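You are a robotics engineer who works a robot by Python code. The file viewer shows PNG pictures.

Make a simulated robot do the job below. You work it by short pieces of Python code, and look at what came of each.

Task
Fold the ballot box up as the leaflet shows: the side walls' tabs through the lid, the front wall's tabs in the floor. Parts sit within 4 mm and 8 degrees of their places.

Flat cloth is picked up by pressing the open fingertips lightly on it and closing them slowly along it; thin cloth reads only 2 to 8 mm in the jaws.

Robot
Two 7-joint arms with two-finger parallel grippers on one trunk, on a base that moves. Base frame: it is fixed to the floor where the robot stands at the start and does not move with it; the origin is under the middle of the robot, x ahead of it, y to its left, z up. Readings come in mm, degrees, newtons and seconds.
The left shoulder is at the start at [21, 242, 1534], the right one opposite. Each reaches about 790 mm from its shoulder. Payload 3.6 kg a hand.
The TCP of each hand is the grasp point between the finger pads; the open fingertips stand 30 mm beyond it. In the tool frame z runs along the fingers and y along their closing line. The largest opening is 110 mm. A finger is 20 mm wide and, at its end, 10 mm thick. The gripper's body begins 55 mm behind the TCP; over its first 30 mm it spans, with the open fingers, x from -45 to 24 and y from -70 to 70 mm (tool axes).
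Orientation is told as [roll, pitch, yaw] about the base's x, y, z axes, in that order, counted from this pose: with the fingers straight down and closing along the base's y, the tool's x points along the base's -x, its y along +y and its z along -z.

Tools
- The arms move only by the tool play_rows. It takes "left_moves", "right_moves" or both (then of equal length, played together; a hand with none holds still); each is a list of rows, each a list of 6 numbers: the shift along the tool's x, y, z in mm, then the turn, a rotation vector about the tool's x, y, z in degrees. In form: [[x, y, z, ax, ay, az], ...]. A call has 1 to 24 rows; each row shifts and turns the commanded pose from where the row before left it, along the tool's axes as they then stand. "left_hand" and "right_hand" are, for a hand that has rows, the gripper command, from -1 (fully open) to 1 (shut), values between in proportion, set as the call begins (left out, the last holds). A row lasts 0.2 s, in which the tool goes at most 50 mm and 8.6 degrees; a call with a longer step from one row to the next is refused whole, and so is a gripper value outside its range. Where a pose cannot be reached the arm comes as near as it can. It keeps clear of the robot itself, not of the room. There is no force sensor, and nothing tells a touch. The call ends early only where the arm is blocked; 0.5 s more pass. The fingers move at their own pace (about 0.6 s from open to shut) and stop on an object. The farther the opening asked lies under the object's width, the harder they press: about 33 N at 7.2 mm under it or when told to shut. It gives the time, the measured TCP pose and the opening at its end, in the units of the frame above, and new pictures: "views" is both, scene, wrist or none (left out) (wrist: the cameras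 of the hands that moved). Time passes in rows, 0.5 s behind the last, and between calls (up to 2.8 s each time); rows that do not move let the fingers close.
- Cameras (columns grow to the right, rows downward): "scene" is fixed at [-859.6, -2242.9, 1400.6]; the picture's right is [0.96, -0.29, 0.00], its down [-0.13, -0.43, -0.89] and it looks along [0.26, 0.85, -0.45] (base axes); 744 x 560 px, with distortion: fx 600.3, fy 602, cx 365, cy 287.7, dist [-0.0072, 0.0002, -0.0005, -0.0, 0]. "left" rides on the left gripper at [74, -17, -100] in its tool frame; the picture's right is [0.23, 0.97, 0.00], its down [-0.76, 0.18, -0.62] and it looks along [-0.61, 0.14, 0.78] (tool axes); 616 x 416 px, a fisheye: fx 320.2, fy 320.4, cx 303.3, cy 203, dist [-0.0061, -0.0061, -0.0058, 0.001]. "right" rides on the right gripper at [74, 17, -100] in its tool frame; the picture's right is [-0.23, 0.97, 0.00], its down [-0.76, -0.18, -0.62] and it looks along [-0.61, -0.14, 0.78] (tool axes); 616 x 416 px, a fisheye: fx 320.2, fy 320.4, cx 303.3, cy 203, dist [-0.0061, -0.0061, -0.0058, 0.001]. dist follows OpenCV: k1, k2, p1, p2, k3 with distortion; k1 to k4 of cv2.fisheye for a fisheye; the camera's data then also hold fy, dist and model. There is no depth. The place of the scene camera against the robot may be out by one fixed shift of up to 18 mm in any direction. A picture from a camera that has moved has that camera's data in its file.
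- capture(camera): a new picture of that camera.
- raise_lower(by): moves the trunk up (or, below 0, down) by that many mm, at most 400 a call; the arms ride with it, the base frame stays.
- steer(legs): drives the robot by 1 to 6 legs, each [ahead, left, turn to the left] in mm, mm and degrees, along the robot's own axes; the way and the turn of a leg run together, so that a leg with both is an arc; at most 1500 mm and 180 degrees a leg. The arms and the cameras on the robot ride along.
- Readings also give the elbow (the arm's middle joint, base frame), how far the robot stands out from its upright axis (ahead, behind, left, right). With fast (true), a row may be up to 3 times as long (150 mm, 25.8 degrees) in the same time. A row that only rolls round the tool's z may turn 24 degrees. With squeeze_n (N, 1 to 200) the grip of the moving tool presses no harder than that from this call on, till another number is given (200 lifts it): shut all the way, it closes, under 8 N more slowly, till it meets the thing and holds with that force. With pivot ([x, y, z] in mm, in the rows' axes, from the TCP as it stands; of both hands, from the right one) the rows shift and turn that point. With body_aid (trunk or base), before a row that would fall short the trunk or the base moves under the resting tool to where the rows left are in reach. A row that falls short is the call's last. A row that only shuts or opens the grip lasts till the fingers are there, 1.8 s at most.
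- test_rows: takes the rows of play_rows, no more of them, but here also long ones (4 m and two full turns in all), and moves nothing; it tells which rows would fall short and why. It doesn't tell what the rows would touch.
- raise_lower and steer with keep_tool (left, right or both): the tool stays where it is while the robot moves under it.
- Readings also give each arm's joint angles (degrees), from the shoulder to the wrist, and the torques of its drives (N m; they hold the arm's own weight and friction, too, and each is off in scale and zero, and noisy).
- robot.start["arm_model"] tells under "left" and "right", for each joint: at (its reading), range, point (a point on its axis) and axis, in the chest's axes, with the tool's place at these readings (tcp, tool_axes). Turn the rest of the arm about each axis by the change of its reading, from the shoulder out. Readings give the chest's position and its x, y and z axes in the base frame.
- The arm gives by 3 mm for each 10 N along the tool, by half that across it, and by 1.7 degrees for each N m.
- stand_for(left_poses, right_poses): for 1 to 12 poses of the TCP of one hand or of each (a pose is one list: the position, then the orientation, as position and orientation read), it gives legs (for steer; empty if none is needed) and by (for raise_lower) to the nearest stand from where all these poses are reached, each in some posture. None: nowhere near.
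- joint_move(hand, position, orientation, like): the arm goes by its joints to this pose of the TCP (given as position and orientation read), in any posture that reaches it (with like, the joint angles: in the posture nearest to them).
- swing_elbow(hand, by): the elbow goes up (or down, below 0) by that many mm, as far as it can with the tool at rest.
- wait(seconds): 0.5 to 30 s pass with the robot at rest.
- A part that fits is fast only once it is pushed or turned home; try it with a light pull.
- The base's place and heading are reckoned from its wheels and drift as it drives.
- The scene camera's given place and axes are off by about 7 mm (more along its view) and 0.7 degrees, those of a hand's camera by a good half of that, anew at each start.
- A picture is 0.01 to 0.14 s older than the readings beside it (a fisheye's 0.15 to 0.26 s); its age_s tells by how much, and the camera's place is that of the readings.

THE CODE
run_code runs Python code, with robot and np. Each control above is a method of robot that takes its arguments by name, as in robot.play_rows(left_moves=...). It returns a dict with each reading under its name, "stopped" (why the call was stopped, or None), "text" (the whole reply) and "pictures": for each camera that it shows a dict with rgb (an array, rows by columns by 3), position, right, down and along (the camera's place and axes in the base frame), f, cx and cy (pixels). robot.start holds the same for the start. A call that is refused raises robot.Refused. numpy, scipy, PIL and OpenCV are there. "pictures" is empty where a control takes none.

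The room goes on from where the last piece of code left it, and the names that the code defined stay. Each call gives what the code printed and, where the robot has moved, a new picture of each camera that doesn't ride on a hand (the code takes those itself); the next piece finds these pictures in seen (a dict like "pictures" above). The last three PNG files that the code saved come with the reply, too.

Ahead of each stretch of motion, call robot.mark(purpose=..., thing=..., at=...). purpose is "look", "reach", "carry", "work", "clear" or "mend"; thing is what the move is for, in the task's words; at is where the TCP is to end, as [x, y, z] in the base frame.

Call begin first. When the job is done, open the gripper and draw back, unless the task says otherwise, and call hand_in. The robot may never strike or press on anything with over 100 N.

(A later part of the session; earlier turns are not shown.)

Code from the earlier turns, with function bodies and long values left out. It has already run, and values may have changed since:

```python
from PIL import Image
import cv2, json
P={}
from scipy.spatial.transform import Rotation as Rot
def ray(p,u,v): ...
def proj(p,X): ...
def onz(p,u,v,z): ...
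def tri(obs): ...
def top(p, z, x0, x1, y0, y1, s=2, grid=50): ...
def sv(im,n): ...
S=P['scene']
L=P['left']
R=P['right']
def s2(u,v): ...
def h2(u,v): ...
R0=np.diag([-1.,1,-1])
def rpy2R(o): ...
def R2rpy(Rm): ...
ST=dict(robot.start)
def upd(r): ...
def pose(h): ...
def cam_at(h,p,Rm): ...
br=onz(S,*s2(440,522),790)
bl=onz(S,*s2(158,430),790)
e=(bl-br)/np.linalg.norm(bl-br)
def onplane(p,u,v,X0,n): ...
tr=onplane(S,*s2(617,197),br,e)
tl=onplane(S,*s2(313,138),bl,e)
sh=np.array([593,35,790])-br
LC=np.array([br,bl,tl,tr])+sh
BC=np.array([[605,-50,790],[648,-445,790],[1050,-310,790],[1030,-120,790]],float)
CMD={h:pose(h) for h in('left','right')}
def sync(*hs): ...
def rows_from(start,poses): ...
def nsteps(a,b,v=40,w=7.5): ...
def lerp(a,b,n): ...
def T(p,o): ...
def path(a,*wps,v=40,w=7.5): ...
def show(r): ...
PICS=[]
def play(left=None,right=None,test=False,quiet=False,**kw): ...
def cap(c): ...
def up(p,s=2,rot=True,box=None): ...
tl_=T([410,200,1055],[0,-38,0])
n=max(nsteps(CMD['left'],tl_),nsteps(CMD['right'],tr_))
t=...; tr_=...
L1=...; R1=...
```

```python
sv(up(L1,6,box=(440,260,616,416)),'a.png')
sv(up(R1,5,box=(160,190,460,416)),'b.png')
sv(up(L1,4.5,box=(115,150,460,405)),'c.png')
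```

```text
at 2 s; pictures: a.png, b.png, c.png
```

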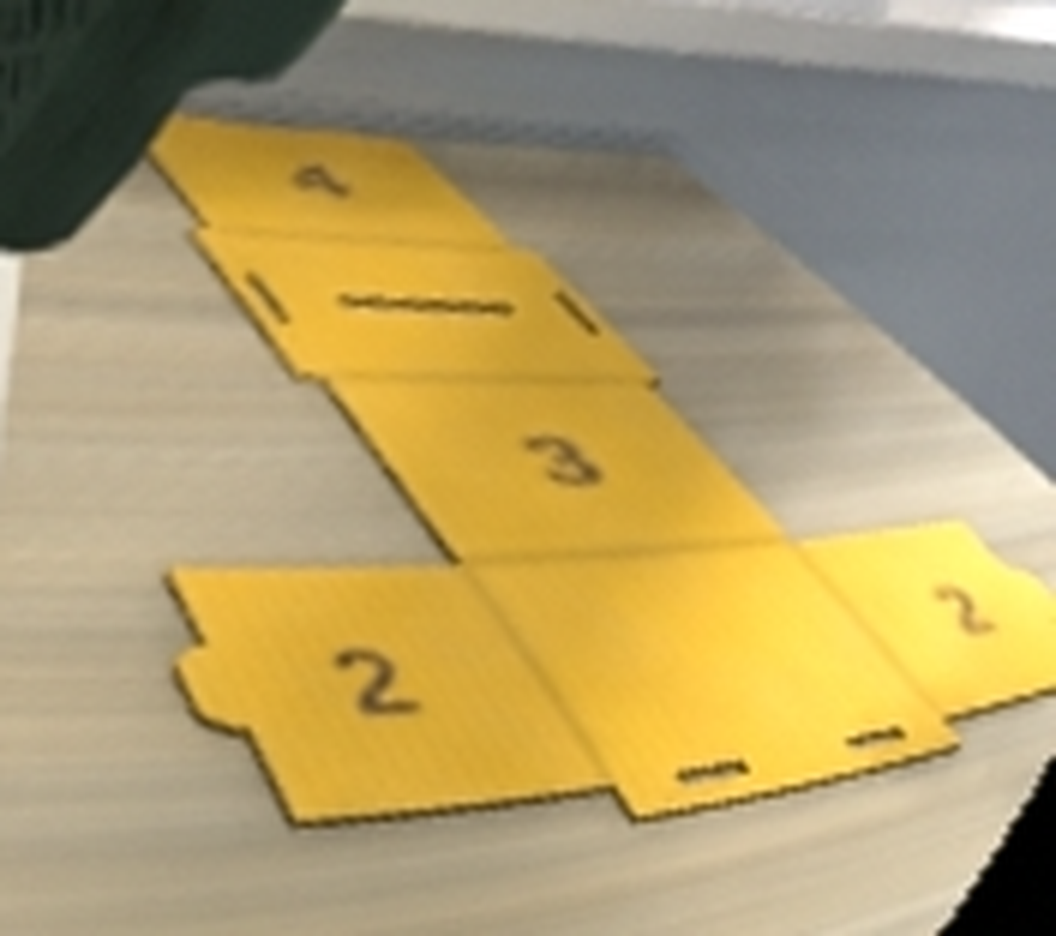

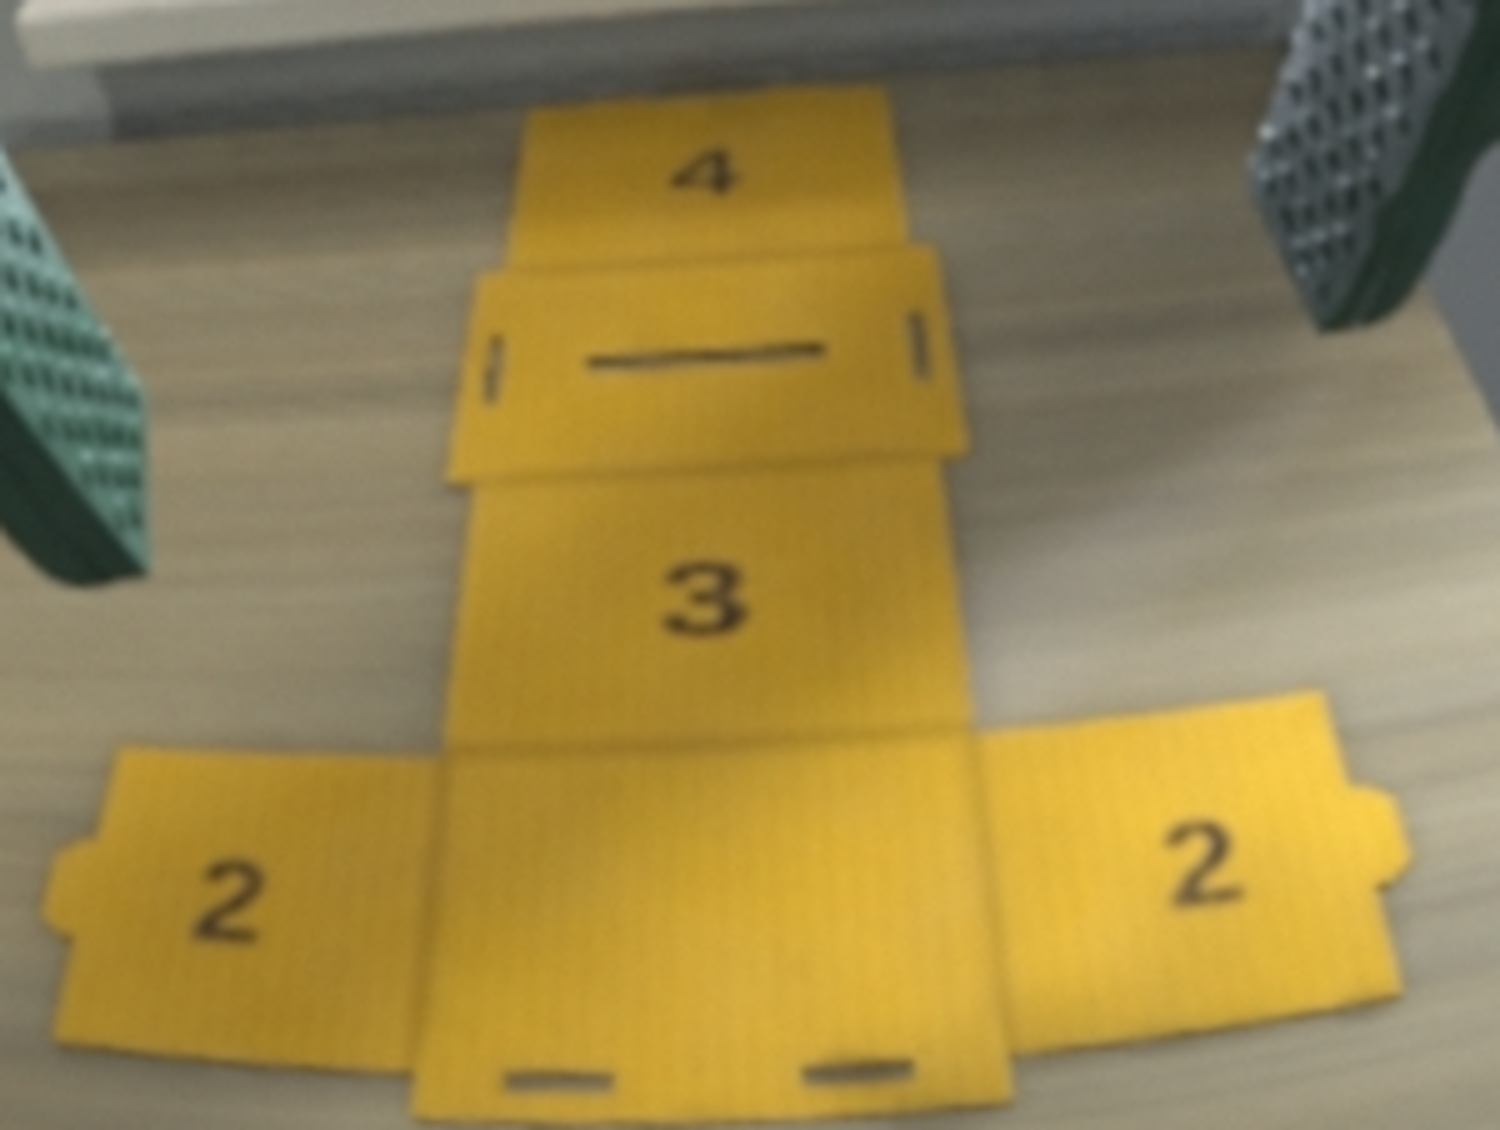

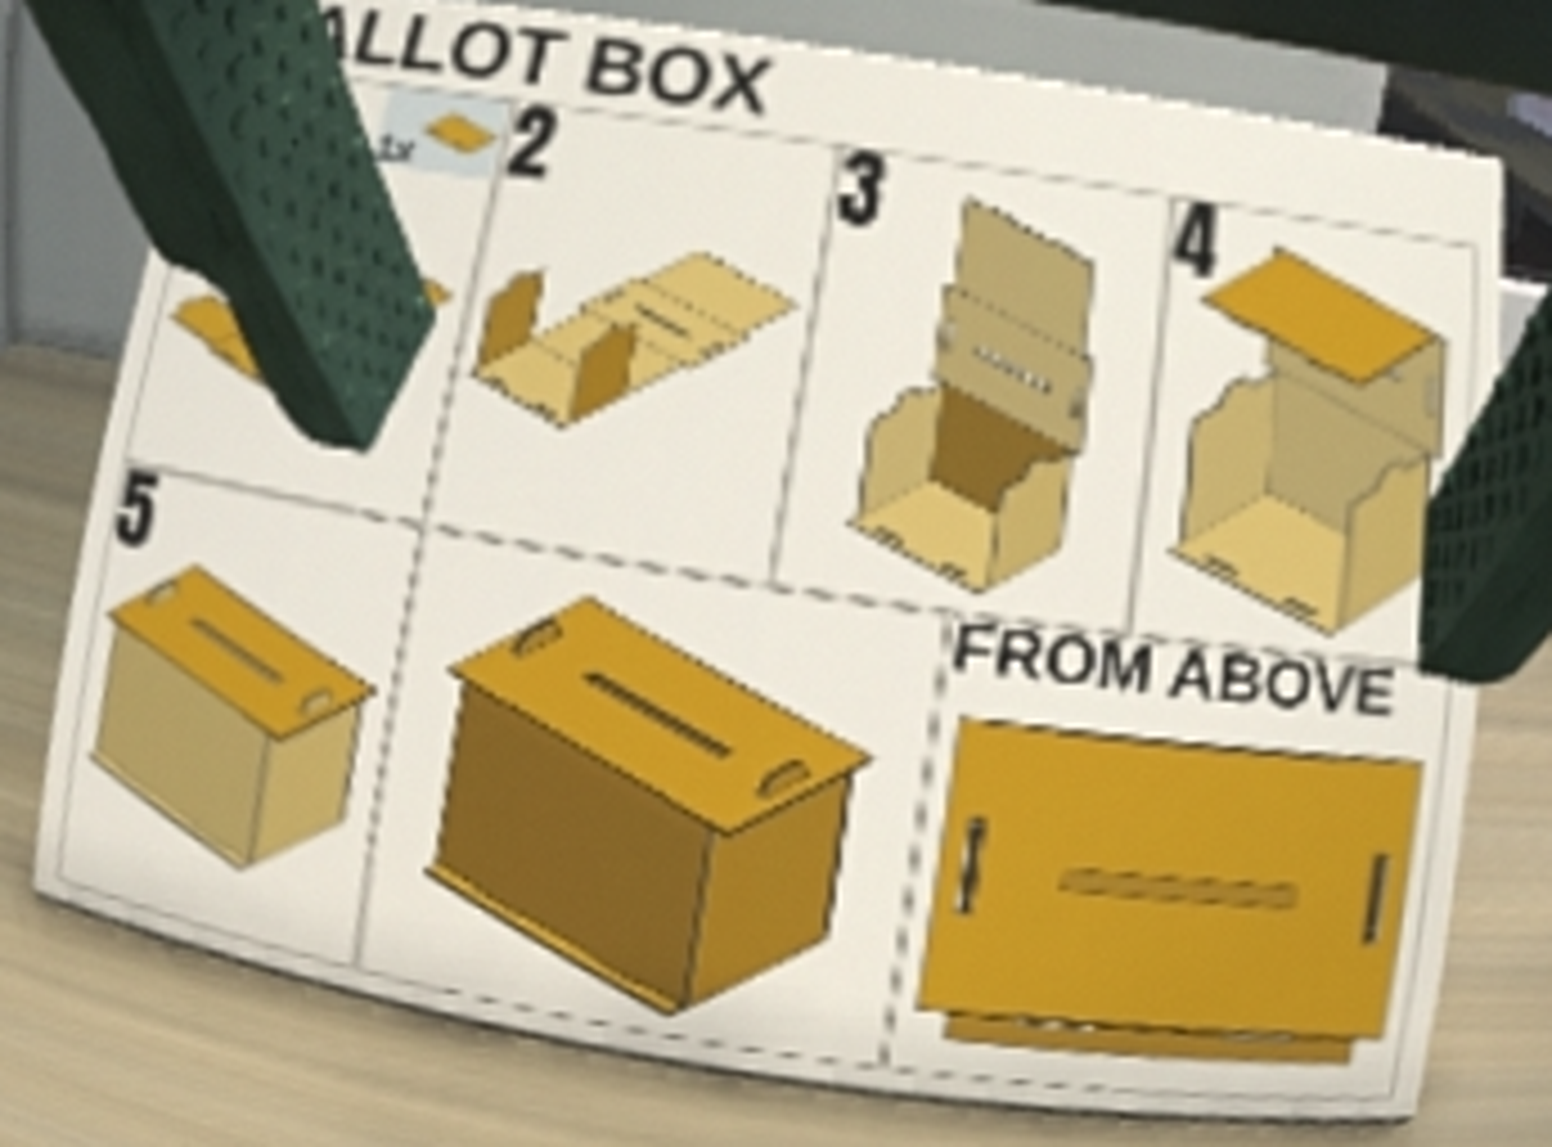

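```python
def uz(u,v,s,box=(0,0),rot=True):
    x=box[0]+(u+.5)/s-.5; y=box[1]+(v+.5)/s-.5
    return (615-x,415-y) if rot else (x,y)
A={'FLn':((635,817),(413,1118)),'FRn':((960,745),(1014,1100)),'WLn':((297,822),(55,1042)),'WLf':((170,572),(120,746)),
'WRf':((960,521),(1323,689)),'FLf':((462,564),(443,757)),'FRf':((795,541),(976,733)),'LLn':((298,374),(447,482)),'LRn':((660,381),(969,453)),
'LLf':((193,229),(480,274)),'LRf':((538,252),(934,244)),'ERf':((407,141),(886,86)),'sL':((712,771),(559,1081)),'sR':((876,738),(858,1072)),
'tL':((268,298),(493,370)),'tR':((578,313),(920,346)),'coinL':((340,299),(587,362)),'coinR':((513,308),(826,349)),'WLh':((613,786),(416,1073)),'WRh':((946,716),(1010,1056))}
OB={}
for k,(a,b) in A.items():
    OB[k]=[(L1,*uz(*a,6,(440,260))),(R1,*uz(*b,5,(160,190)))]
    print(k,*tri(OB[k]),onz(*OB[k][1],790))
sv(top(R1,790,570,1100,-480,0,2.4),'a.png')
sv(top(L1,790,570,1100,-480,0,2.4),'b.png')
```

```text
FLn [ 612.3 -174.1  784.7] [2.3, 2.3] [ 608.7 -177.   790. ]
FRn [ 630.5 -331.5  784.6] [1.6, 1.6] [ 627.3 -331.8  790. ]
WLn [613.1 -63.4 784.2] [2.7, 2.7] [609.2 -68.6 790. ]
WLf [717.  -51.6 784.6] [2.2, 2.2] [712.1 -56.5 790. ]
WRf [ 760.4 -427.4  786. ] [1.1, 1.1] [ 756.7 -426.6  790. ]
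FLf [ 729.2 -159.1  785.5] [2.8, 2.8] [ 724.  -162.4  790. ]
FRf [ 746.9 -319.2  786.6] [1.9, 1.9] [ 742.9 -319.9  790. ]
LLn [ 839.8 -135.5  784.9] [3.2, 3.2] [ 832.1 -139.7  790. ]
LRn [ 860.8 -316.4  784.9] [2.5, 2.5] [ 853.5 -317.3  790. ]
LLf [ 946.3 -124.1  785.4] [3.1, 3.1] [ 937.4 -128.2  790. ]
LRf [ 965.3 -303.5  787.3] [1.9, 1.9] [ 959.8 -304.3  790. ]
ERf [1074.3 -280.9  785.6] [3.5, 3.5] [1062.9 -282.7  790. ]
sL [ 628.7 -211.8  785.6] [2.2, 2.2] [ 625.3 -213.9  790. ]
sR [ 637.3 -290.5  786.1] [1.5, 1.5] [ 634.5 -291.3  790. ]
tL [ 894.2 -140.9  785.6] [3.2, 3.2] [ 886.2 -144.7  790. ]
tR [ 911.3 -298.5  786.2] [2.5, 2.5] [ 904.3 -299.7  790. ]
coinL [ 900.7 -175.6  785.4] [3.4, 3.4] [ 892.2 -179.1  790. ]
coinR [ 910.1 -263.8  785.6] [3.0, 3.0] [ 902.  -265.7  790. ]
WLh [ 625.8 -172.2  784.4] [2.3, 2.3] [ 622.  -175.3  790. ]
WRh [ 642.6 -330.   787.3] [1.7, 1.7] [ 640.1 -330.5  790. ]
at 2 s; pictures: a.png, b.png
```

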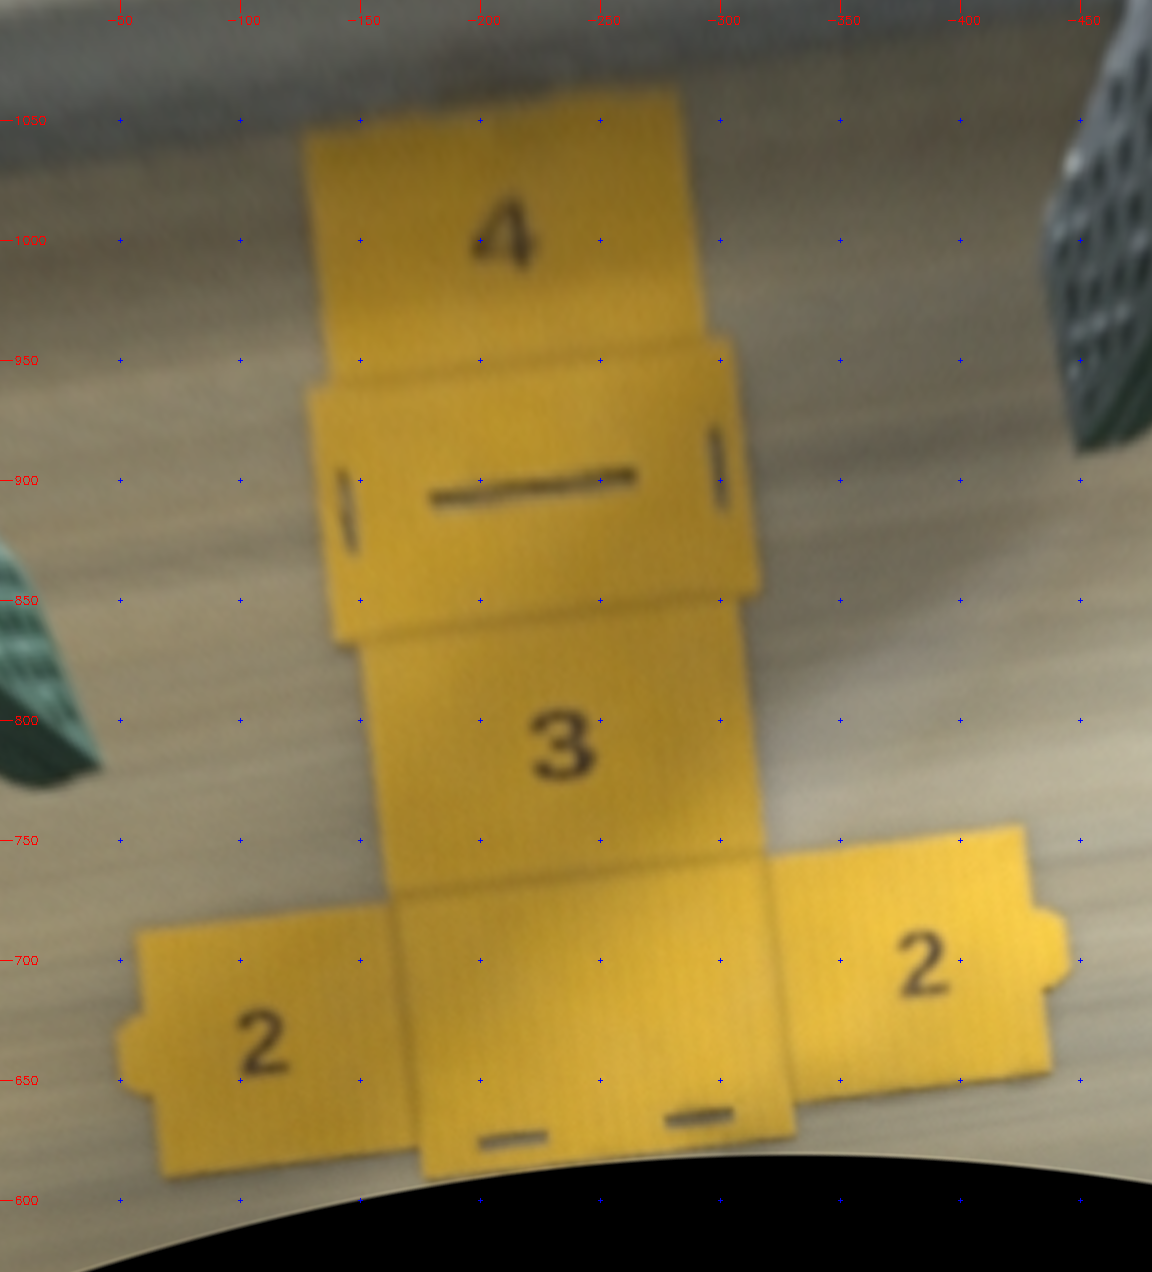

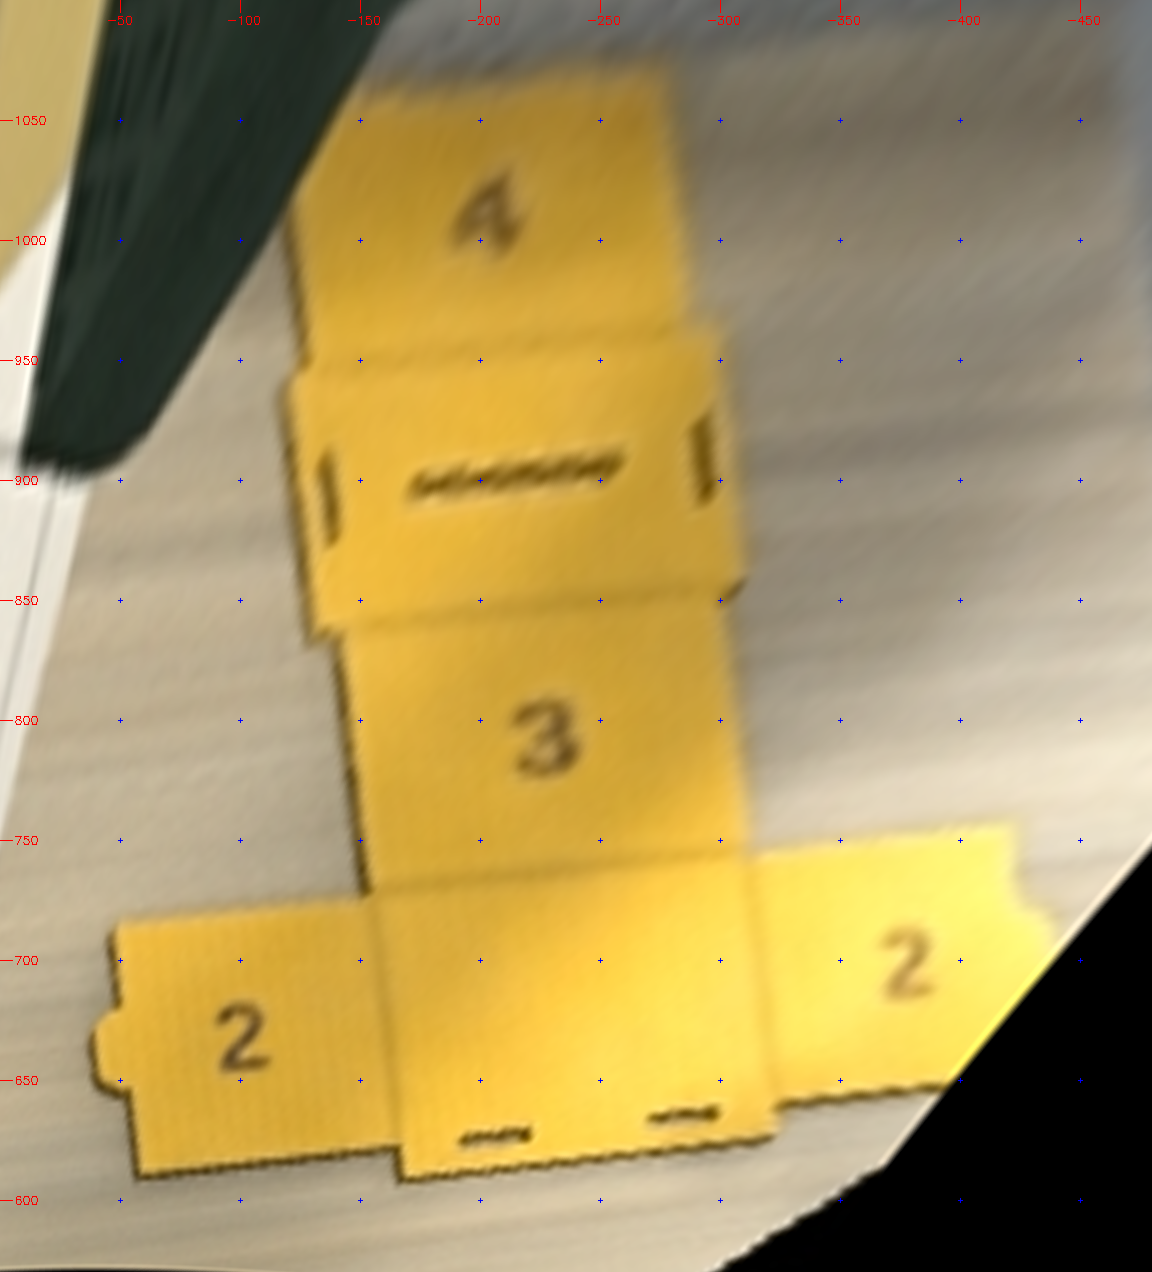

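```python
import time
S=cap('scene')
im=up(S,5,False,(310,220,520,360)).copy()
for r_,col in((270,(255,0,0)),(300,(0,255,255))):
    c=np.array([[r_*np.cos(t),r_*np.sin(t),130] for t in np.linspace(0,2*np.pi,120)])
    for u,v in proj(S,c): cv2.circle(im,(int((u-310+.5)*5),int((v-220+.5)*5)),1,col,-1)
im=np.clip((im/255.)**0.6*255,0,255).astype(np.uint8)
sv(im,'a.png')
sv(top(R,783,400,800,-650,350,1.3),'b.png')
print(onz(R,*h2(467,315),783),onz(R,*h2(1225,112),783),onz(L,*h2(3,362),783),onz(L,*h2(1200,436),783),onz(L,*h2(600,394),783))
AM=robot.start['arm_model']
def fk(h,q,allp=False):
    m=AM[h]; Rm=np.eye(3); t=np.zeros(3); pts=[]
    for i in range(7):
        a=np.array(m['axis'][i]);a/=np.linalg.norm(a); p=np.array(m['point'][i])
        pts.append(Rm@p+t)
        Ri=Rot.from_rotvec(a*np.radians(q[i]-m['at'][i])).as_matrix()
        t=t+Rm@(p-Ri@p); Rm=Rm@Ri
    p=Rm@np.array(m['tcp'])+t; Q=Rm@np.array(m['tool_axes']).T
    return (p,Q,np.array(pts)) if allp else (p,Q)
for h in('left','right'):
    p,Q,pts=fk(h,ST[h+'_joint angles'],True); C=np.array(ST['chest axes']).T
    print(h,C@p+ST['chest position'],R2rpy(C@Q),(pts@C.T+ST['chest position']).round().tolist())
print(ST['stands out'])
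```

```text
[ 562.3 -550.7  783. ] [463.3 193.3 783. ] [ 565.1 -525.2  783. ] [377.8 713.6 783. ] [475.7  57.8 783. ]
left [ 408.8  198.6 1054. ] [ -0.1 -37.8   0.1] [[22.0, 172.0, 1534.0], [22.0, 240.0, 1535.0], [29.0, 286.0, 1453.0], [68.0, 375.0, 1255.0], [144.0, 326.0, 1221.0], [292.0, 199.0, 1204.0], [326.0, 199.0, 1161.0]]
right [ 595.2 -289.3 1128.5] [  0.1 -14.8  18. ] [[22.0, -175.0, 1534.0], [22.0, -243.0, 1534.0], [91.0, -282.0, 1486.0], [272.0, -352.0, 1380.0], [363.0, -353.0, 1348.0], [549.0, -305.0, 1312.0], [562.0, -300.0, 1259.0]]
[631.0, 270.0, 452.0, 424.0]
at 2 s; pictures: a.png, b.png
```

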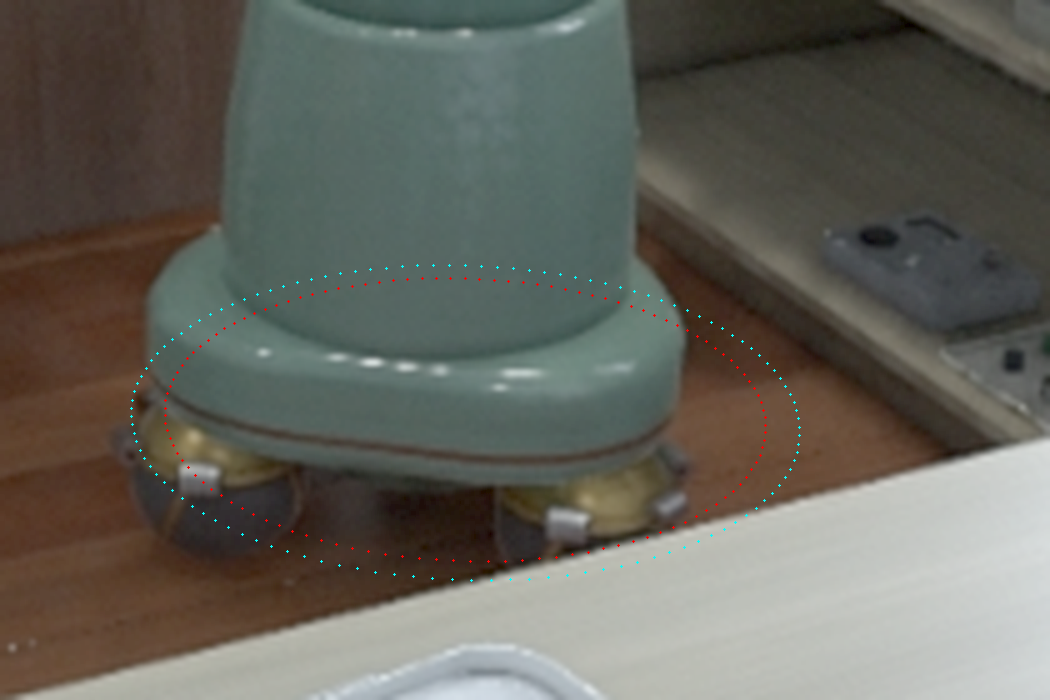

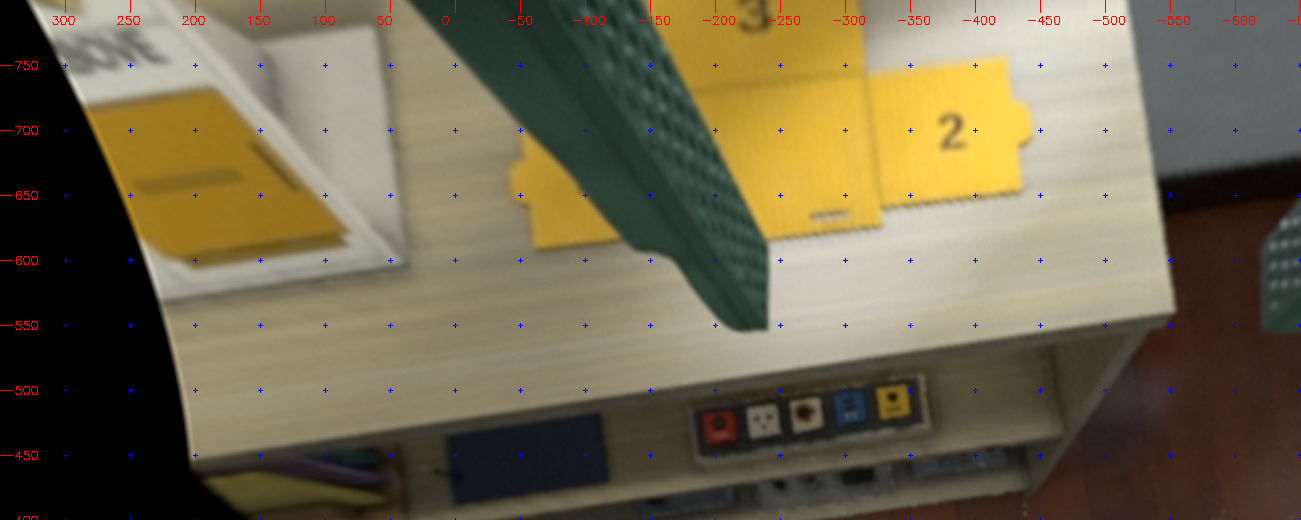

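```python
from scipy.optimize import least_squares
def Rz(a): return Rot.from_euler('z',a,degrees=True).as_matrix()
def Ry(a): return Rot.from_euler('y',a,degrees=True).as_matrix()
def Rx(a): return Rot.from_euler('x',a,degrees=True).as_matrix()
class Fr:
    def __init__(s,o,yaw): s.o=np.array(o,float); s.yaw=yaw; s.R=Rz(yaw)
    def w(s,p): return np.asarray(p,float)@s.R.T+s.o
    def l(s,p): return (np.asarray(p,float)-s.o)@s.R
    def tip(s,p,Q):  # pose of the TCP from the fingertip's place and the tool's axes in this frame
        Qw=s.R@Q; return (s.w(p)-30*Qw[:,2],Qw)
    def inv(s,ps): return s.l(ps[0]+30*ps[1][:,2]),s.R.T@ps[1]
B=Fr([738,-239,782],6.5)
def ik(h,ps,cp,C,q0):
    lo,hi=np.array(AM[h]['range']).T
    p=C.T@(ps[0]-cp); Q=C.T@ps[1]
    def f(q):
        a,b=fk(h,q); return np.r_[a-p,Rot.from_matrix(Q.T@b).as_rotvec()*200,(q-q0)*0.01]
    s=least_squares(f,np.clip(q0,lo+3,hi-3),bounds=(lo+2,hi-2)); q=s.x
    return q,np.linalg.norm(s.fun[:6]),fk(h,q,True)[2]@C.T+cp
cp=np.array([214,-299,1534-330.]);C=Rz(7)
tests={'left':[B.tip([-90,0,3],Ry(-40)@R0),B.tip([-53,175,0],Rz(-90)@R0),B.tip([-53,80,97],Rz(-90)@R0),B.tip([-53,175,0],Rz(90)@R0),B.tip([20,0,300],Ry(-20)@R0)],
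'right':[B.tip([-53,-175,0],Rz(90)@R0),B.tip([-53,-80,97],Rz(90)@R0),B.tip([-90,0,3],Ry(-40)@R0),B.tip([95,-85,0],Ry(-25)@R0),B.tip([0,-80,200],Rx(90)@Rz(90)@R0),B.tip([0,-80,200],Rx(90)@Rz(-90)@R0),B.tip([-90,-80,112],Rx(90)@Rz(180)@R0),B.tip([-90,-80,112],Rx(90)@R0)]}
for h in tests:
    q=np.array(ST[h+'_joint angles'])
    for ps in tests[h]:
        q,e,pts=ik(h,ps,cp,C,q); print(h,ps[0],q.round(),round(e,1),'elb',pts[3].round())
```

```text
left [ 629.4 -251.4  808. ] [ 12.  -2. -46.  96.   6. -93.  74.] 0.0 elb [291. -81. 904.]
left [665.5 -71.1 812. ] [  35.   13.  -33.   78.   74. -128.  -16.] 0.0 elb [393.  21. 967.]
left [ 676.3 -165.5  909. ] [  49.    8.  -45.   80.   97. -144.   13.] 0.0 elb [ 450.   -5. 1017.]
left [665.5 -71.1 812. ] [  34.    6.  -24.   81.   90. -162. -170.] 50.2 elb [395. -13. 959.]
left [ 747.7 -237.9 1110.2] [  89.    4.  -77.   98.  131. -162. -170.] 165.3 elb [ 516.  -27. 1204.]
right [ 705.2 -418.9  812. ] [  54.   29.  -70.   79.   91. -102.  -12.] 0.0 elb [ 514. -632. 1043.]
right [ 694.4 -324.5  909. ] [  67.   19.  -75.   82.  105. -114.    7.] 0.0 elb [ 553. -577. 1093.]
right [ 629.4 -251.4  808. ] [  31.   11.  -71.   97.   27. -101.  103.] 0.0 elb [ 436. -545.  943.]
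right [ 829.4 -314.1  809.2] [ 54.   3. -57.  45.  50. -75.  60.] 0.0 elb [ 523. -495. 1034.]
right [ 750.5 -348.3  982. ] [  39.    5.    4.   57.  132. -117.  -45.] 0.0 elb [ 483. -541.  981.]
right [ 750.5 -348.3  982. ] [ 45.  25. -38.  57. 159. -90. 114.] 0.0 elb [ 497. -622. 1014.]
right [ 661.  -358.5  894. ] [ 28.  39. -52.  82. 162. -59. 170.] 44.6 elb [ 420. -696.  985.]
right [ 661.  -358.5  894. ] [ 21.  19. -17.  71. 143. -97.  26.] 0.0 elb [ 404. -614.  935.]
at 2 s; pictures: none, as the robot has not moved
```

```python
robot.mark(purpose='reach',thing='ballot box',at=[595,-289,1128])
r=upd(robot.steer(legs=[[196,-313,7]],keep_tool='right')); print(r['text'])
if not r['stopped']:
    r=upd(robot.raise_lower(by=-320,keep_tool='both')); print(r['text'])
sync()
L2=cap('left');R2=cap('right')
sv(up(L2,2.5),'l.png');sv(up(R2,2.5),'r.png')
```

```text
t: 10.1
left_position: [592.5, -56.5, 1053.1]
left_orientation: [-0.2, -37.7, 7.3]
left_grip_width: 110.2
left_joint angles: [5.2, 28.8, -40.6, 100.6, 15.7, -68.2, 68.7]
left_joint torques: [6.82, 2.39, 3.88, 4.84, -0.38, 0.25, -0.07]
left_elbow: [231.9, 73.5, 1253.1]
right_position: [593.0, -293.1, 1127.8]
right_orientation: [-0.3, -14.9, 18.5]
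right_grip_width: 109.8
right_joint angles: [39.8, 18.2, -72.2, 100.5, 64.2, -107.2, 94.3]
right_joint torques: [10.89, -1.06, 4.92, 3.91, -0.15, -0.02, 0.01]
right_elbow: [470.5, -590.6, 1305.1]
trunk travel left (down, up): [-647.0, 116.0]
robot x, y, heading: [209.5, -304.2, 7.3]
stands out: [435.0, 321.0, 452.0, 376.0]
chest position: [213.3, -304.7, 1533.2]
chest axes: [[0.9922, 0.1249, -0.0038], [-0.1249, 0.9922, -0.0002], [0.0037, 0.0006, 1.0]]
t: 14.4
left_position: [592.3, -56.8, 1054.6]
left_orientation: [-0.2, -37.8, 7.3]
left_grip_width: 110.2
left_joint angles: [17.6, 19.4, -20.7, 140.2, 63.9, -142.0, 85.5]
left_joint torques: [7.15, 1.76, 2.74, 3.43, -0.36, 0.17, -0.12]
left_elbow: [309.9, 44.1, 997.2]
left hand out of reach, approached as far as the arm can: row 1
right_position: [593.1, -292.7, 1128.8]
right_orientation: [-0.2, -14.9, 18.5]
right_grip_width: 109.8
right_joint angles: [81.0, 19.3, -70.8, 121.0, 122.9, -137.8, 134.9]
right_joint torques: [12.21, -0.18, 6.46, 0.05, -0.28, -0.17, -0.01]
right_elbow: [593.4, -575.1, 1220.9]
trunk travel left (down, up): [-396.0, 367.0]
robot x, y, heading: [209.4, -304.1, 7.3]
stands out: [435.0, 321.0, 403.0, 384.0]
chest position: [239.4, -301.5, 1282.6]
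chest axes: [[0.9893, 0.1245, -0.0756], [-0.1249, 0.9922, 0.0], [0.075, 0.0095, 0.9971]]
at 14 s; pictures: scene, l.png, r.png
```

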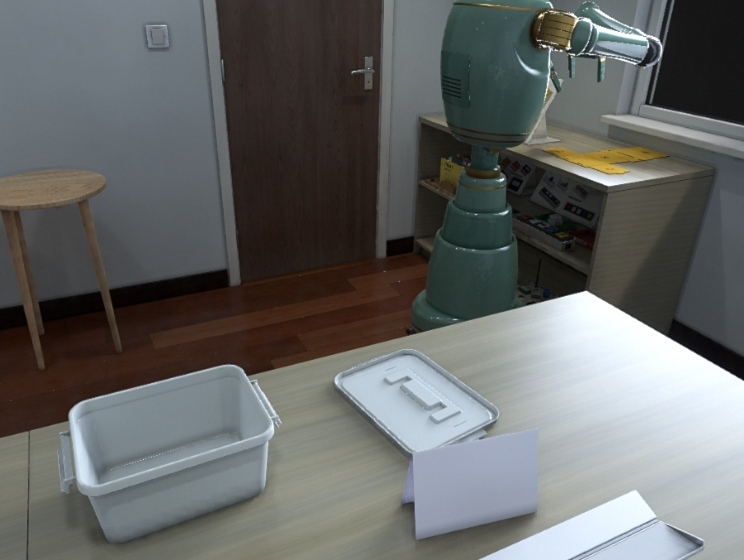

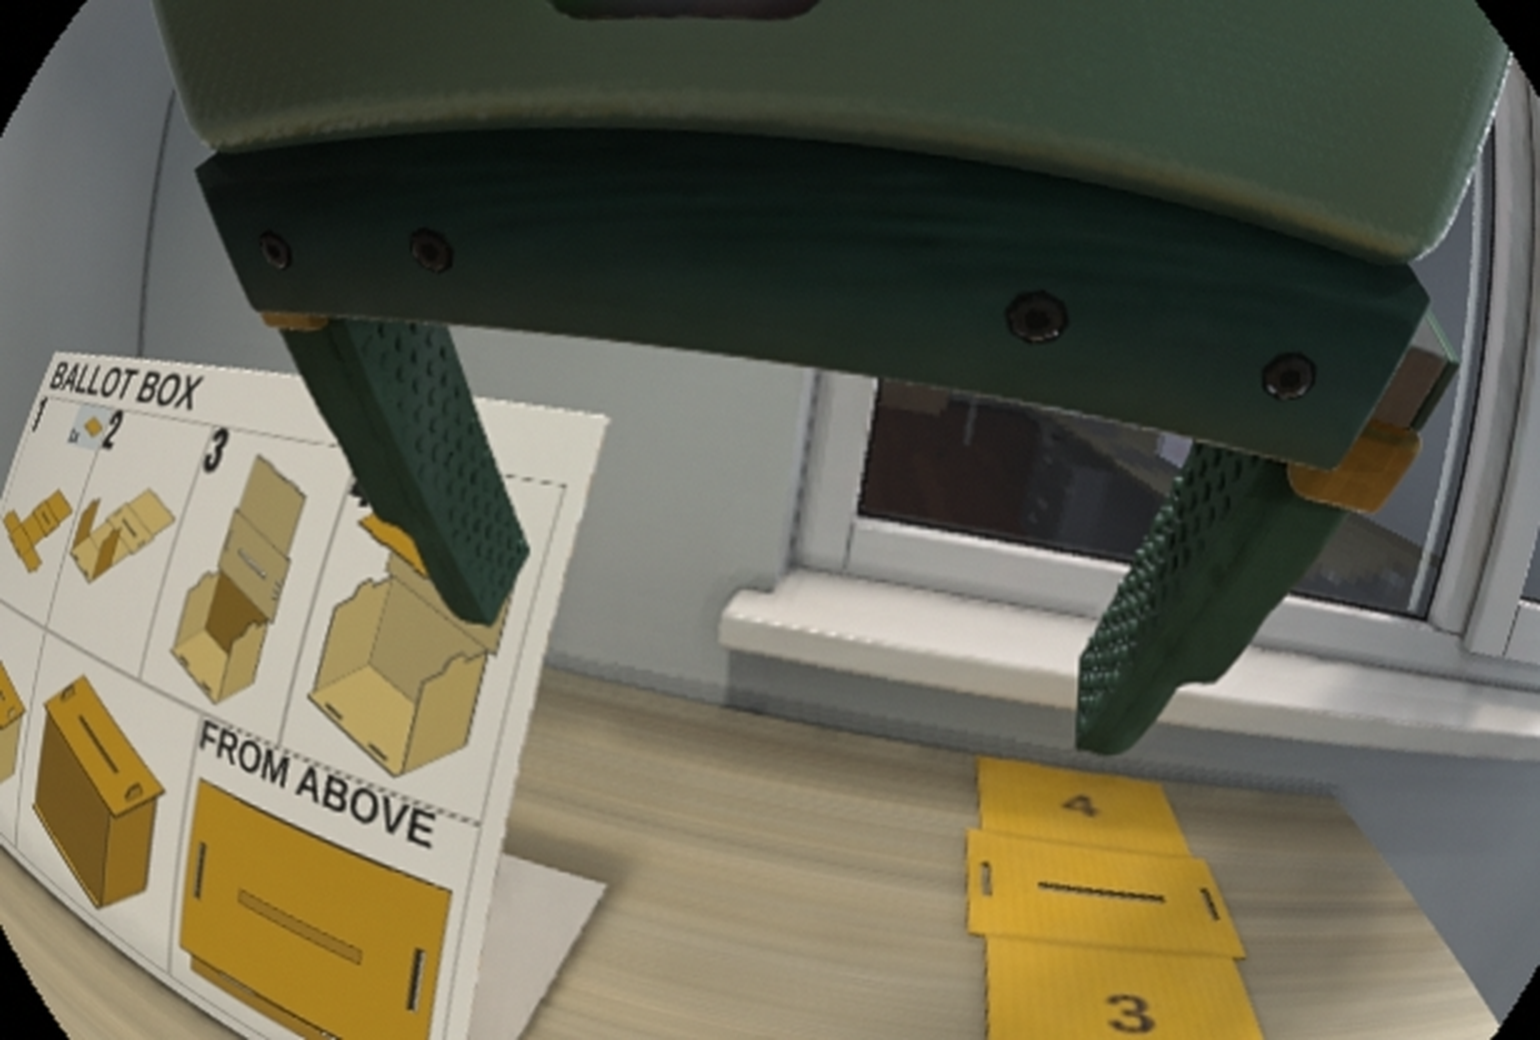

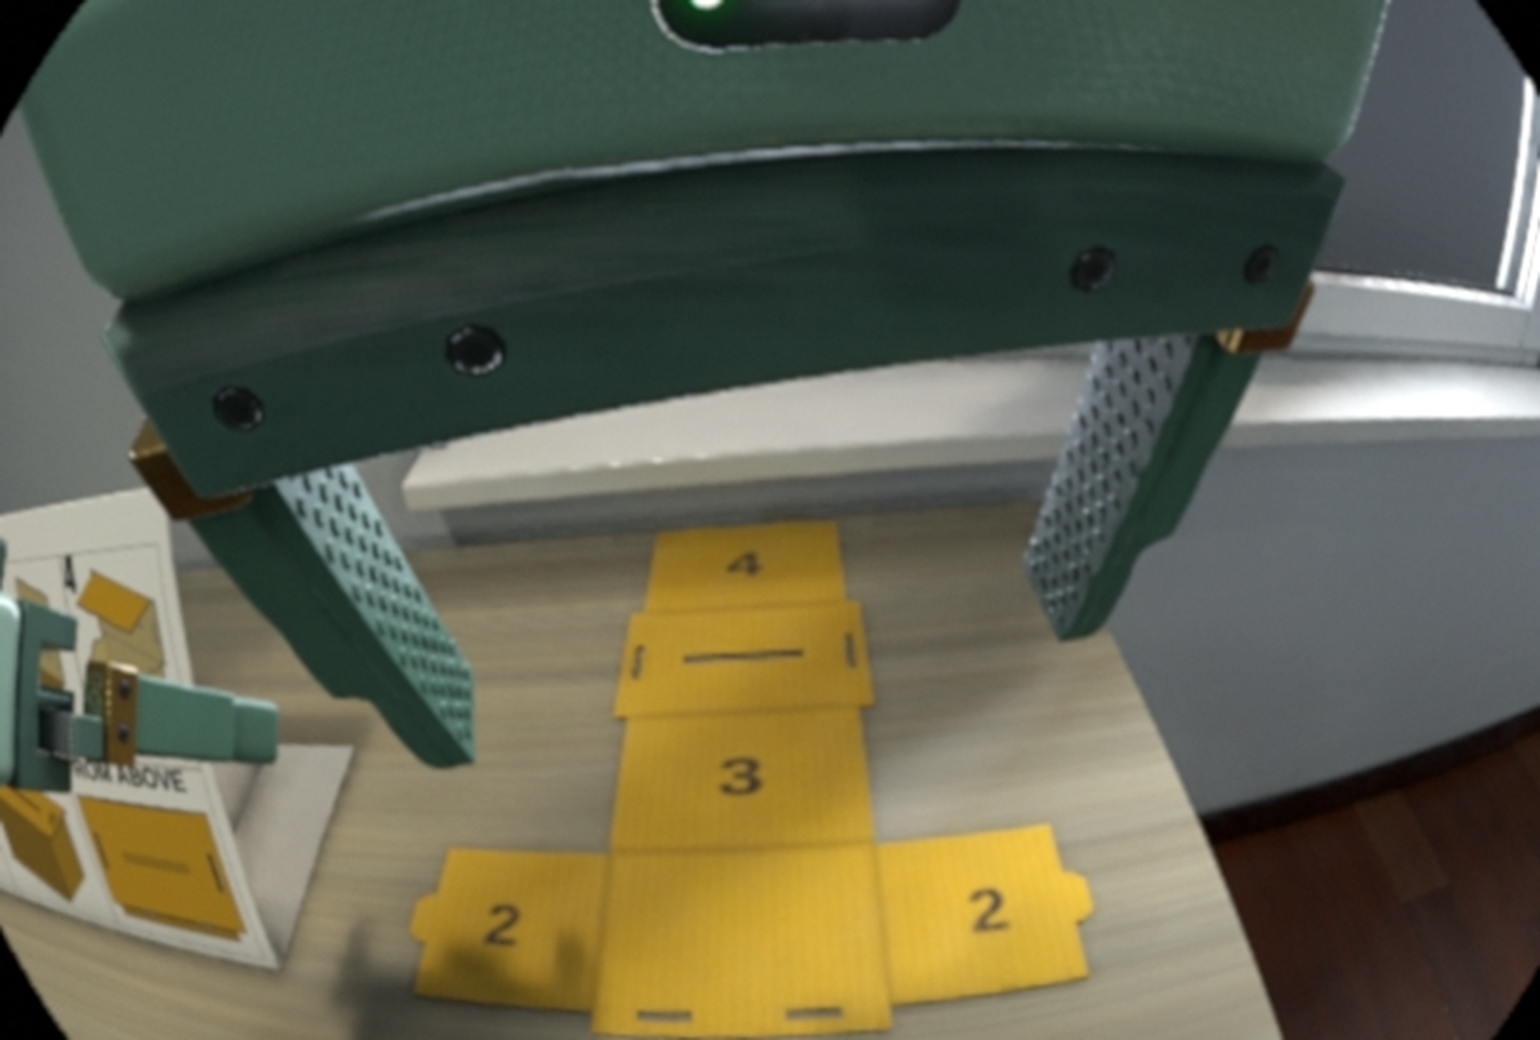

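```python
for k,uv in {'FLn':(592,1033),'FRn':(891,1028),'WRf':(1050,825),'WLf':(449,848),'LLn':(614,717),'LRn':(873,705)}.items():
    print(k,onz(R2,*uz(*uv,2.5),785),onz(*OB[k][1],785))
sv(up(L2,7,box=(60,240,220,416)),'c.png')
def g(w): return float(np.clip(1-w/55.,-1,1))
def both(a,b,v=40,w=7.5):
    n=max(nsteps(CMD['left'],a,v,w),nsteps(CMD['right'],b,v,w)); return lerp(CMD['left'],a,n),lerp(CMD['right'],b,n)
QH=Ry(-45)@R0; QR=Rz(90)@R0; QL=Rz(-90)@R0
a,b=both(B.tip([-105,0,70],QH),B.tip([-53,-172,75],QR))
t=play(a,b,test=True)
if 'every row' in t['text']:
    robot.mark(purpose='reach',thing='floor and right side wall of the ballot box',at=list(b[-1][0]))
    play(a,b,left_hand=g(70))
    L3=cap('left');R3=cap('right')
    sv(up(L3,2.5),'l.png');sv(up(R3,2.5),'r.png')
```

```text
FLn [ 607.8 -170.4  785. ] [ 610.1 -175.5  785. ]
FRn [ 627.1 -326.4  785. ] [ 628.9 -332.1  785. ]
WRf [ 757.3 -421.6  785. ] [ 759.8 -428.   785. ]
WLf [710.9 -47.7 785. ] [714.7 -53.5 785. ]
LLn [ 833.5 -131.5  785. ] [ 836.1 -137.7  785. ]
LRn [ 855.2 -310.   785. ] [ 857.8 -317.5  785. ]
every row is in reach
t 17.0 stopped None
  left [610.4, -251.3, 872.9] [-0.2, -45.0, 6.7] w 69.9 err [-2.2  2.  -0.3] J [19.4, 8.7, -63.2, 101.6, 6.2, -96.1, 93.9] elb [319.1, -26.5, 980.2]
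  right [702.6, -416.4, 887.1] [0.0, -0.2, 96.5] w 109.8 err [-2.2 -0.5  0.1] J [40.1, 21.7, -43.8, 86.3, 82.2, -123.4, -7.7] elb [488.9, -611.2, 1048.4]
at 17 s; pictures: scene, c.png, l.png, r.png
```

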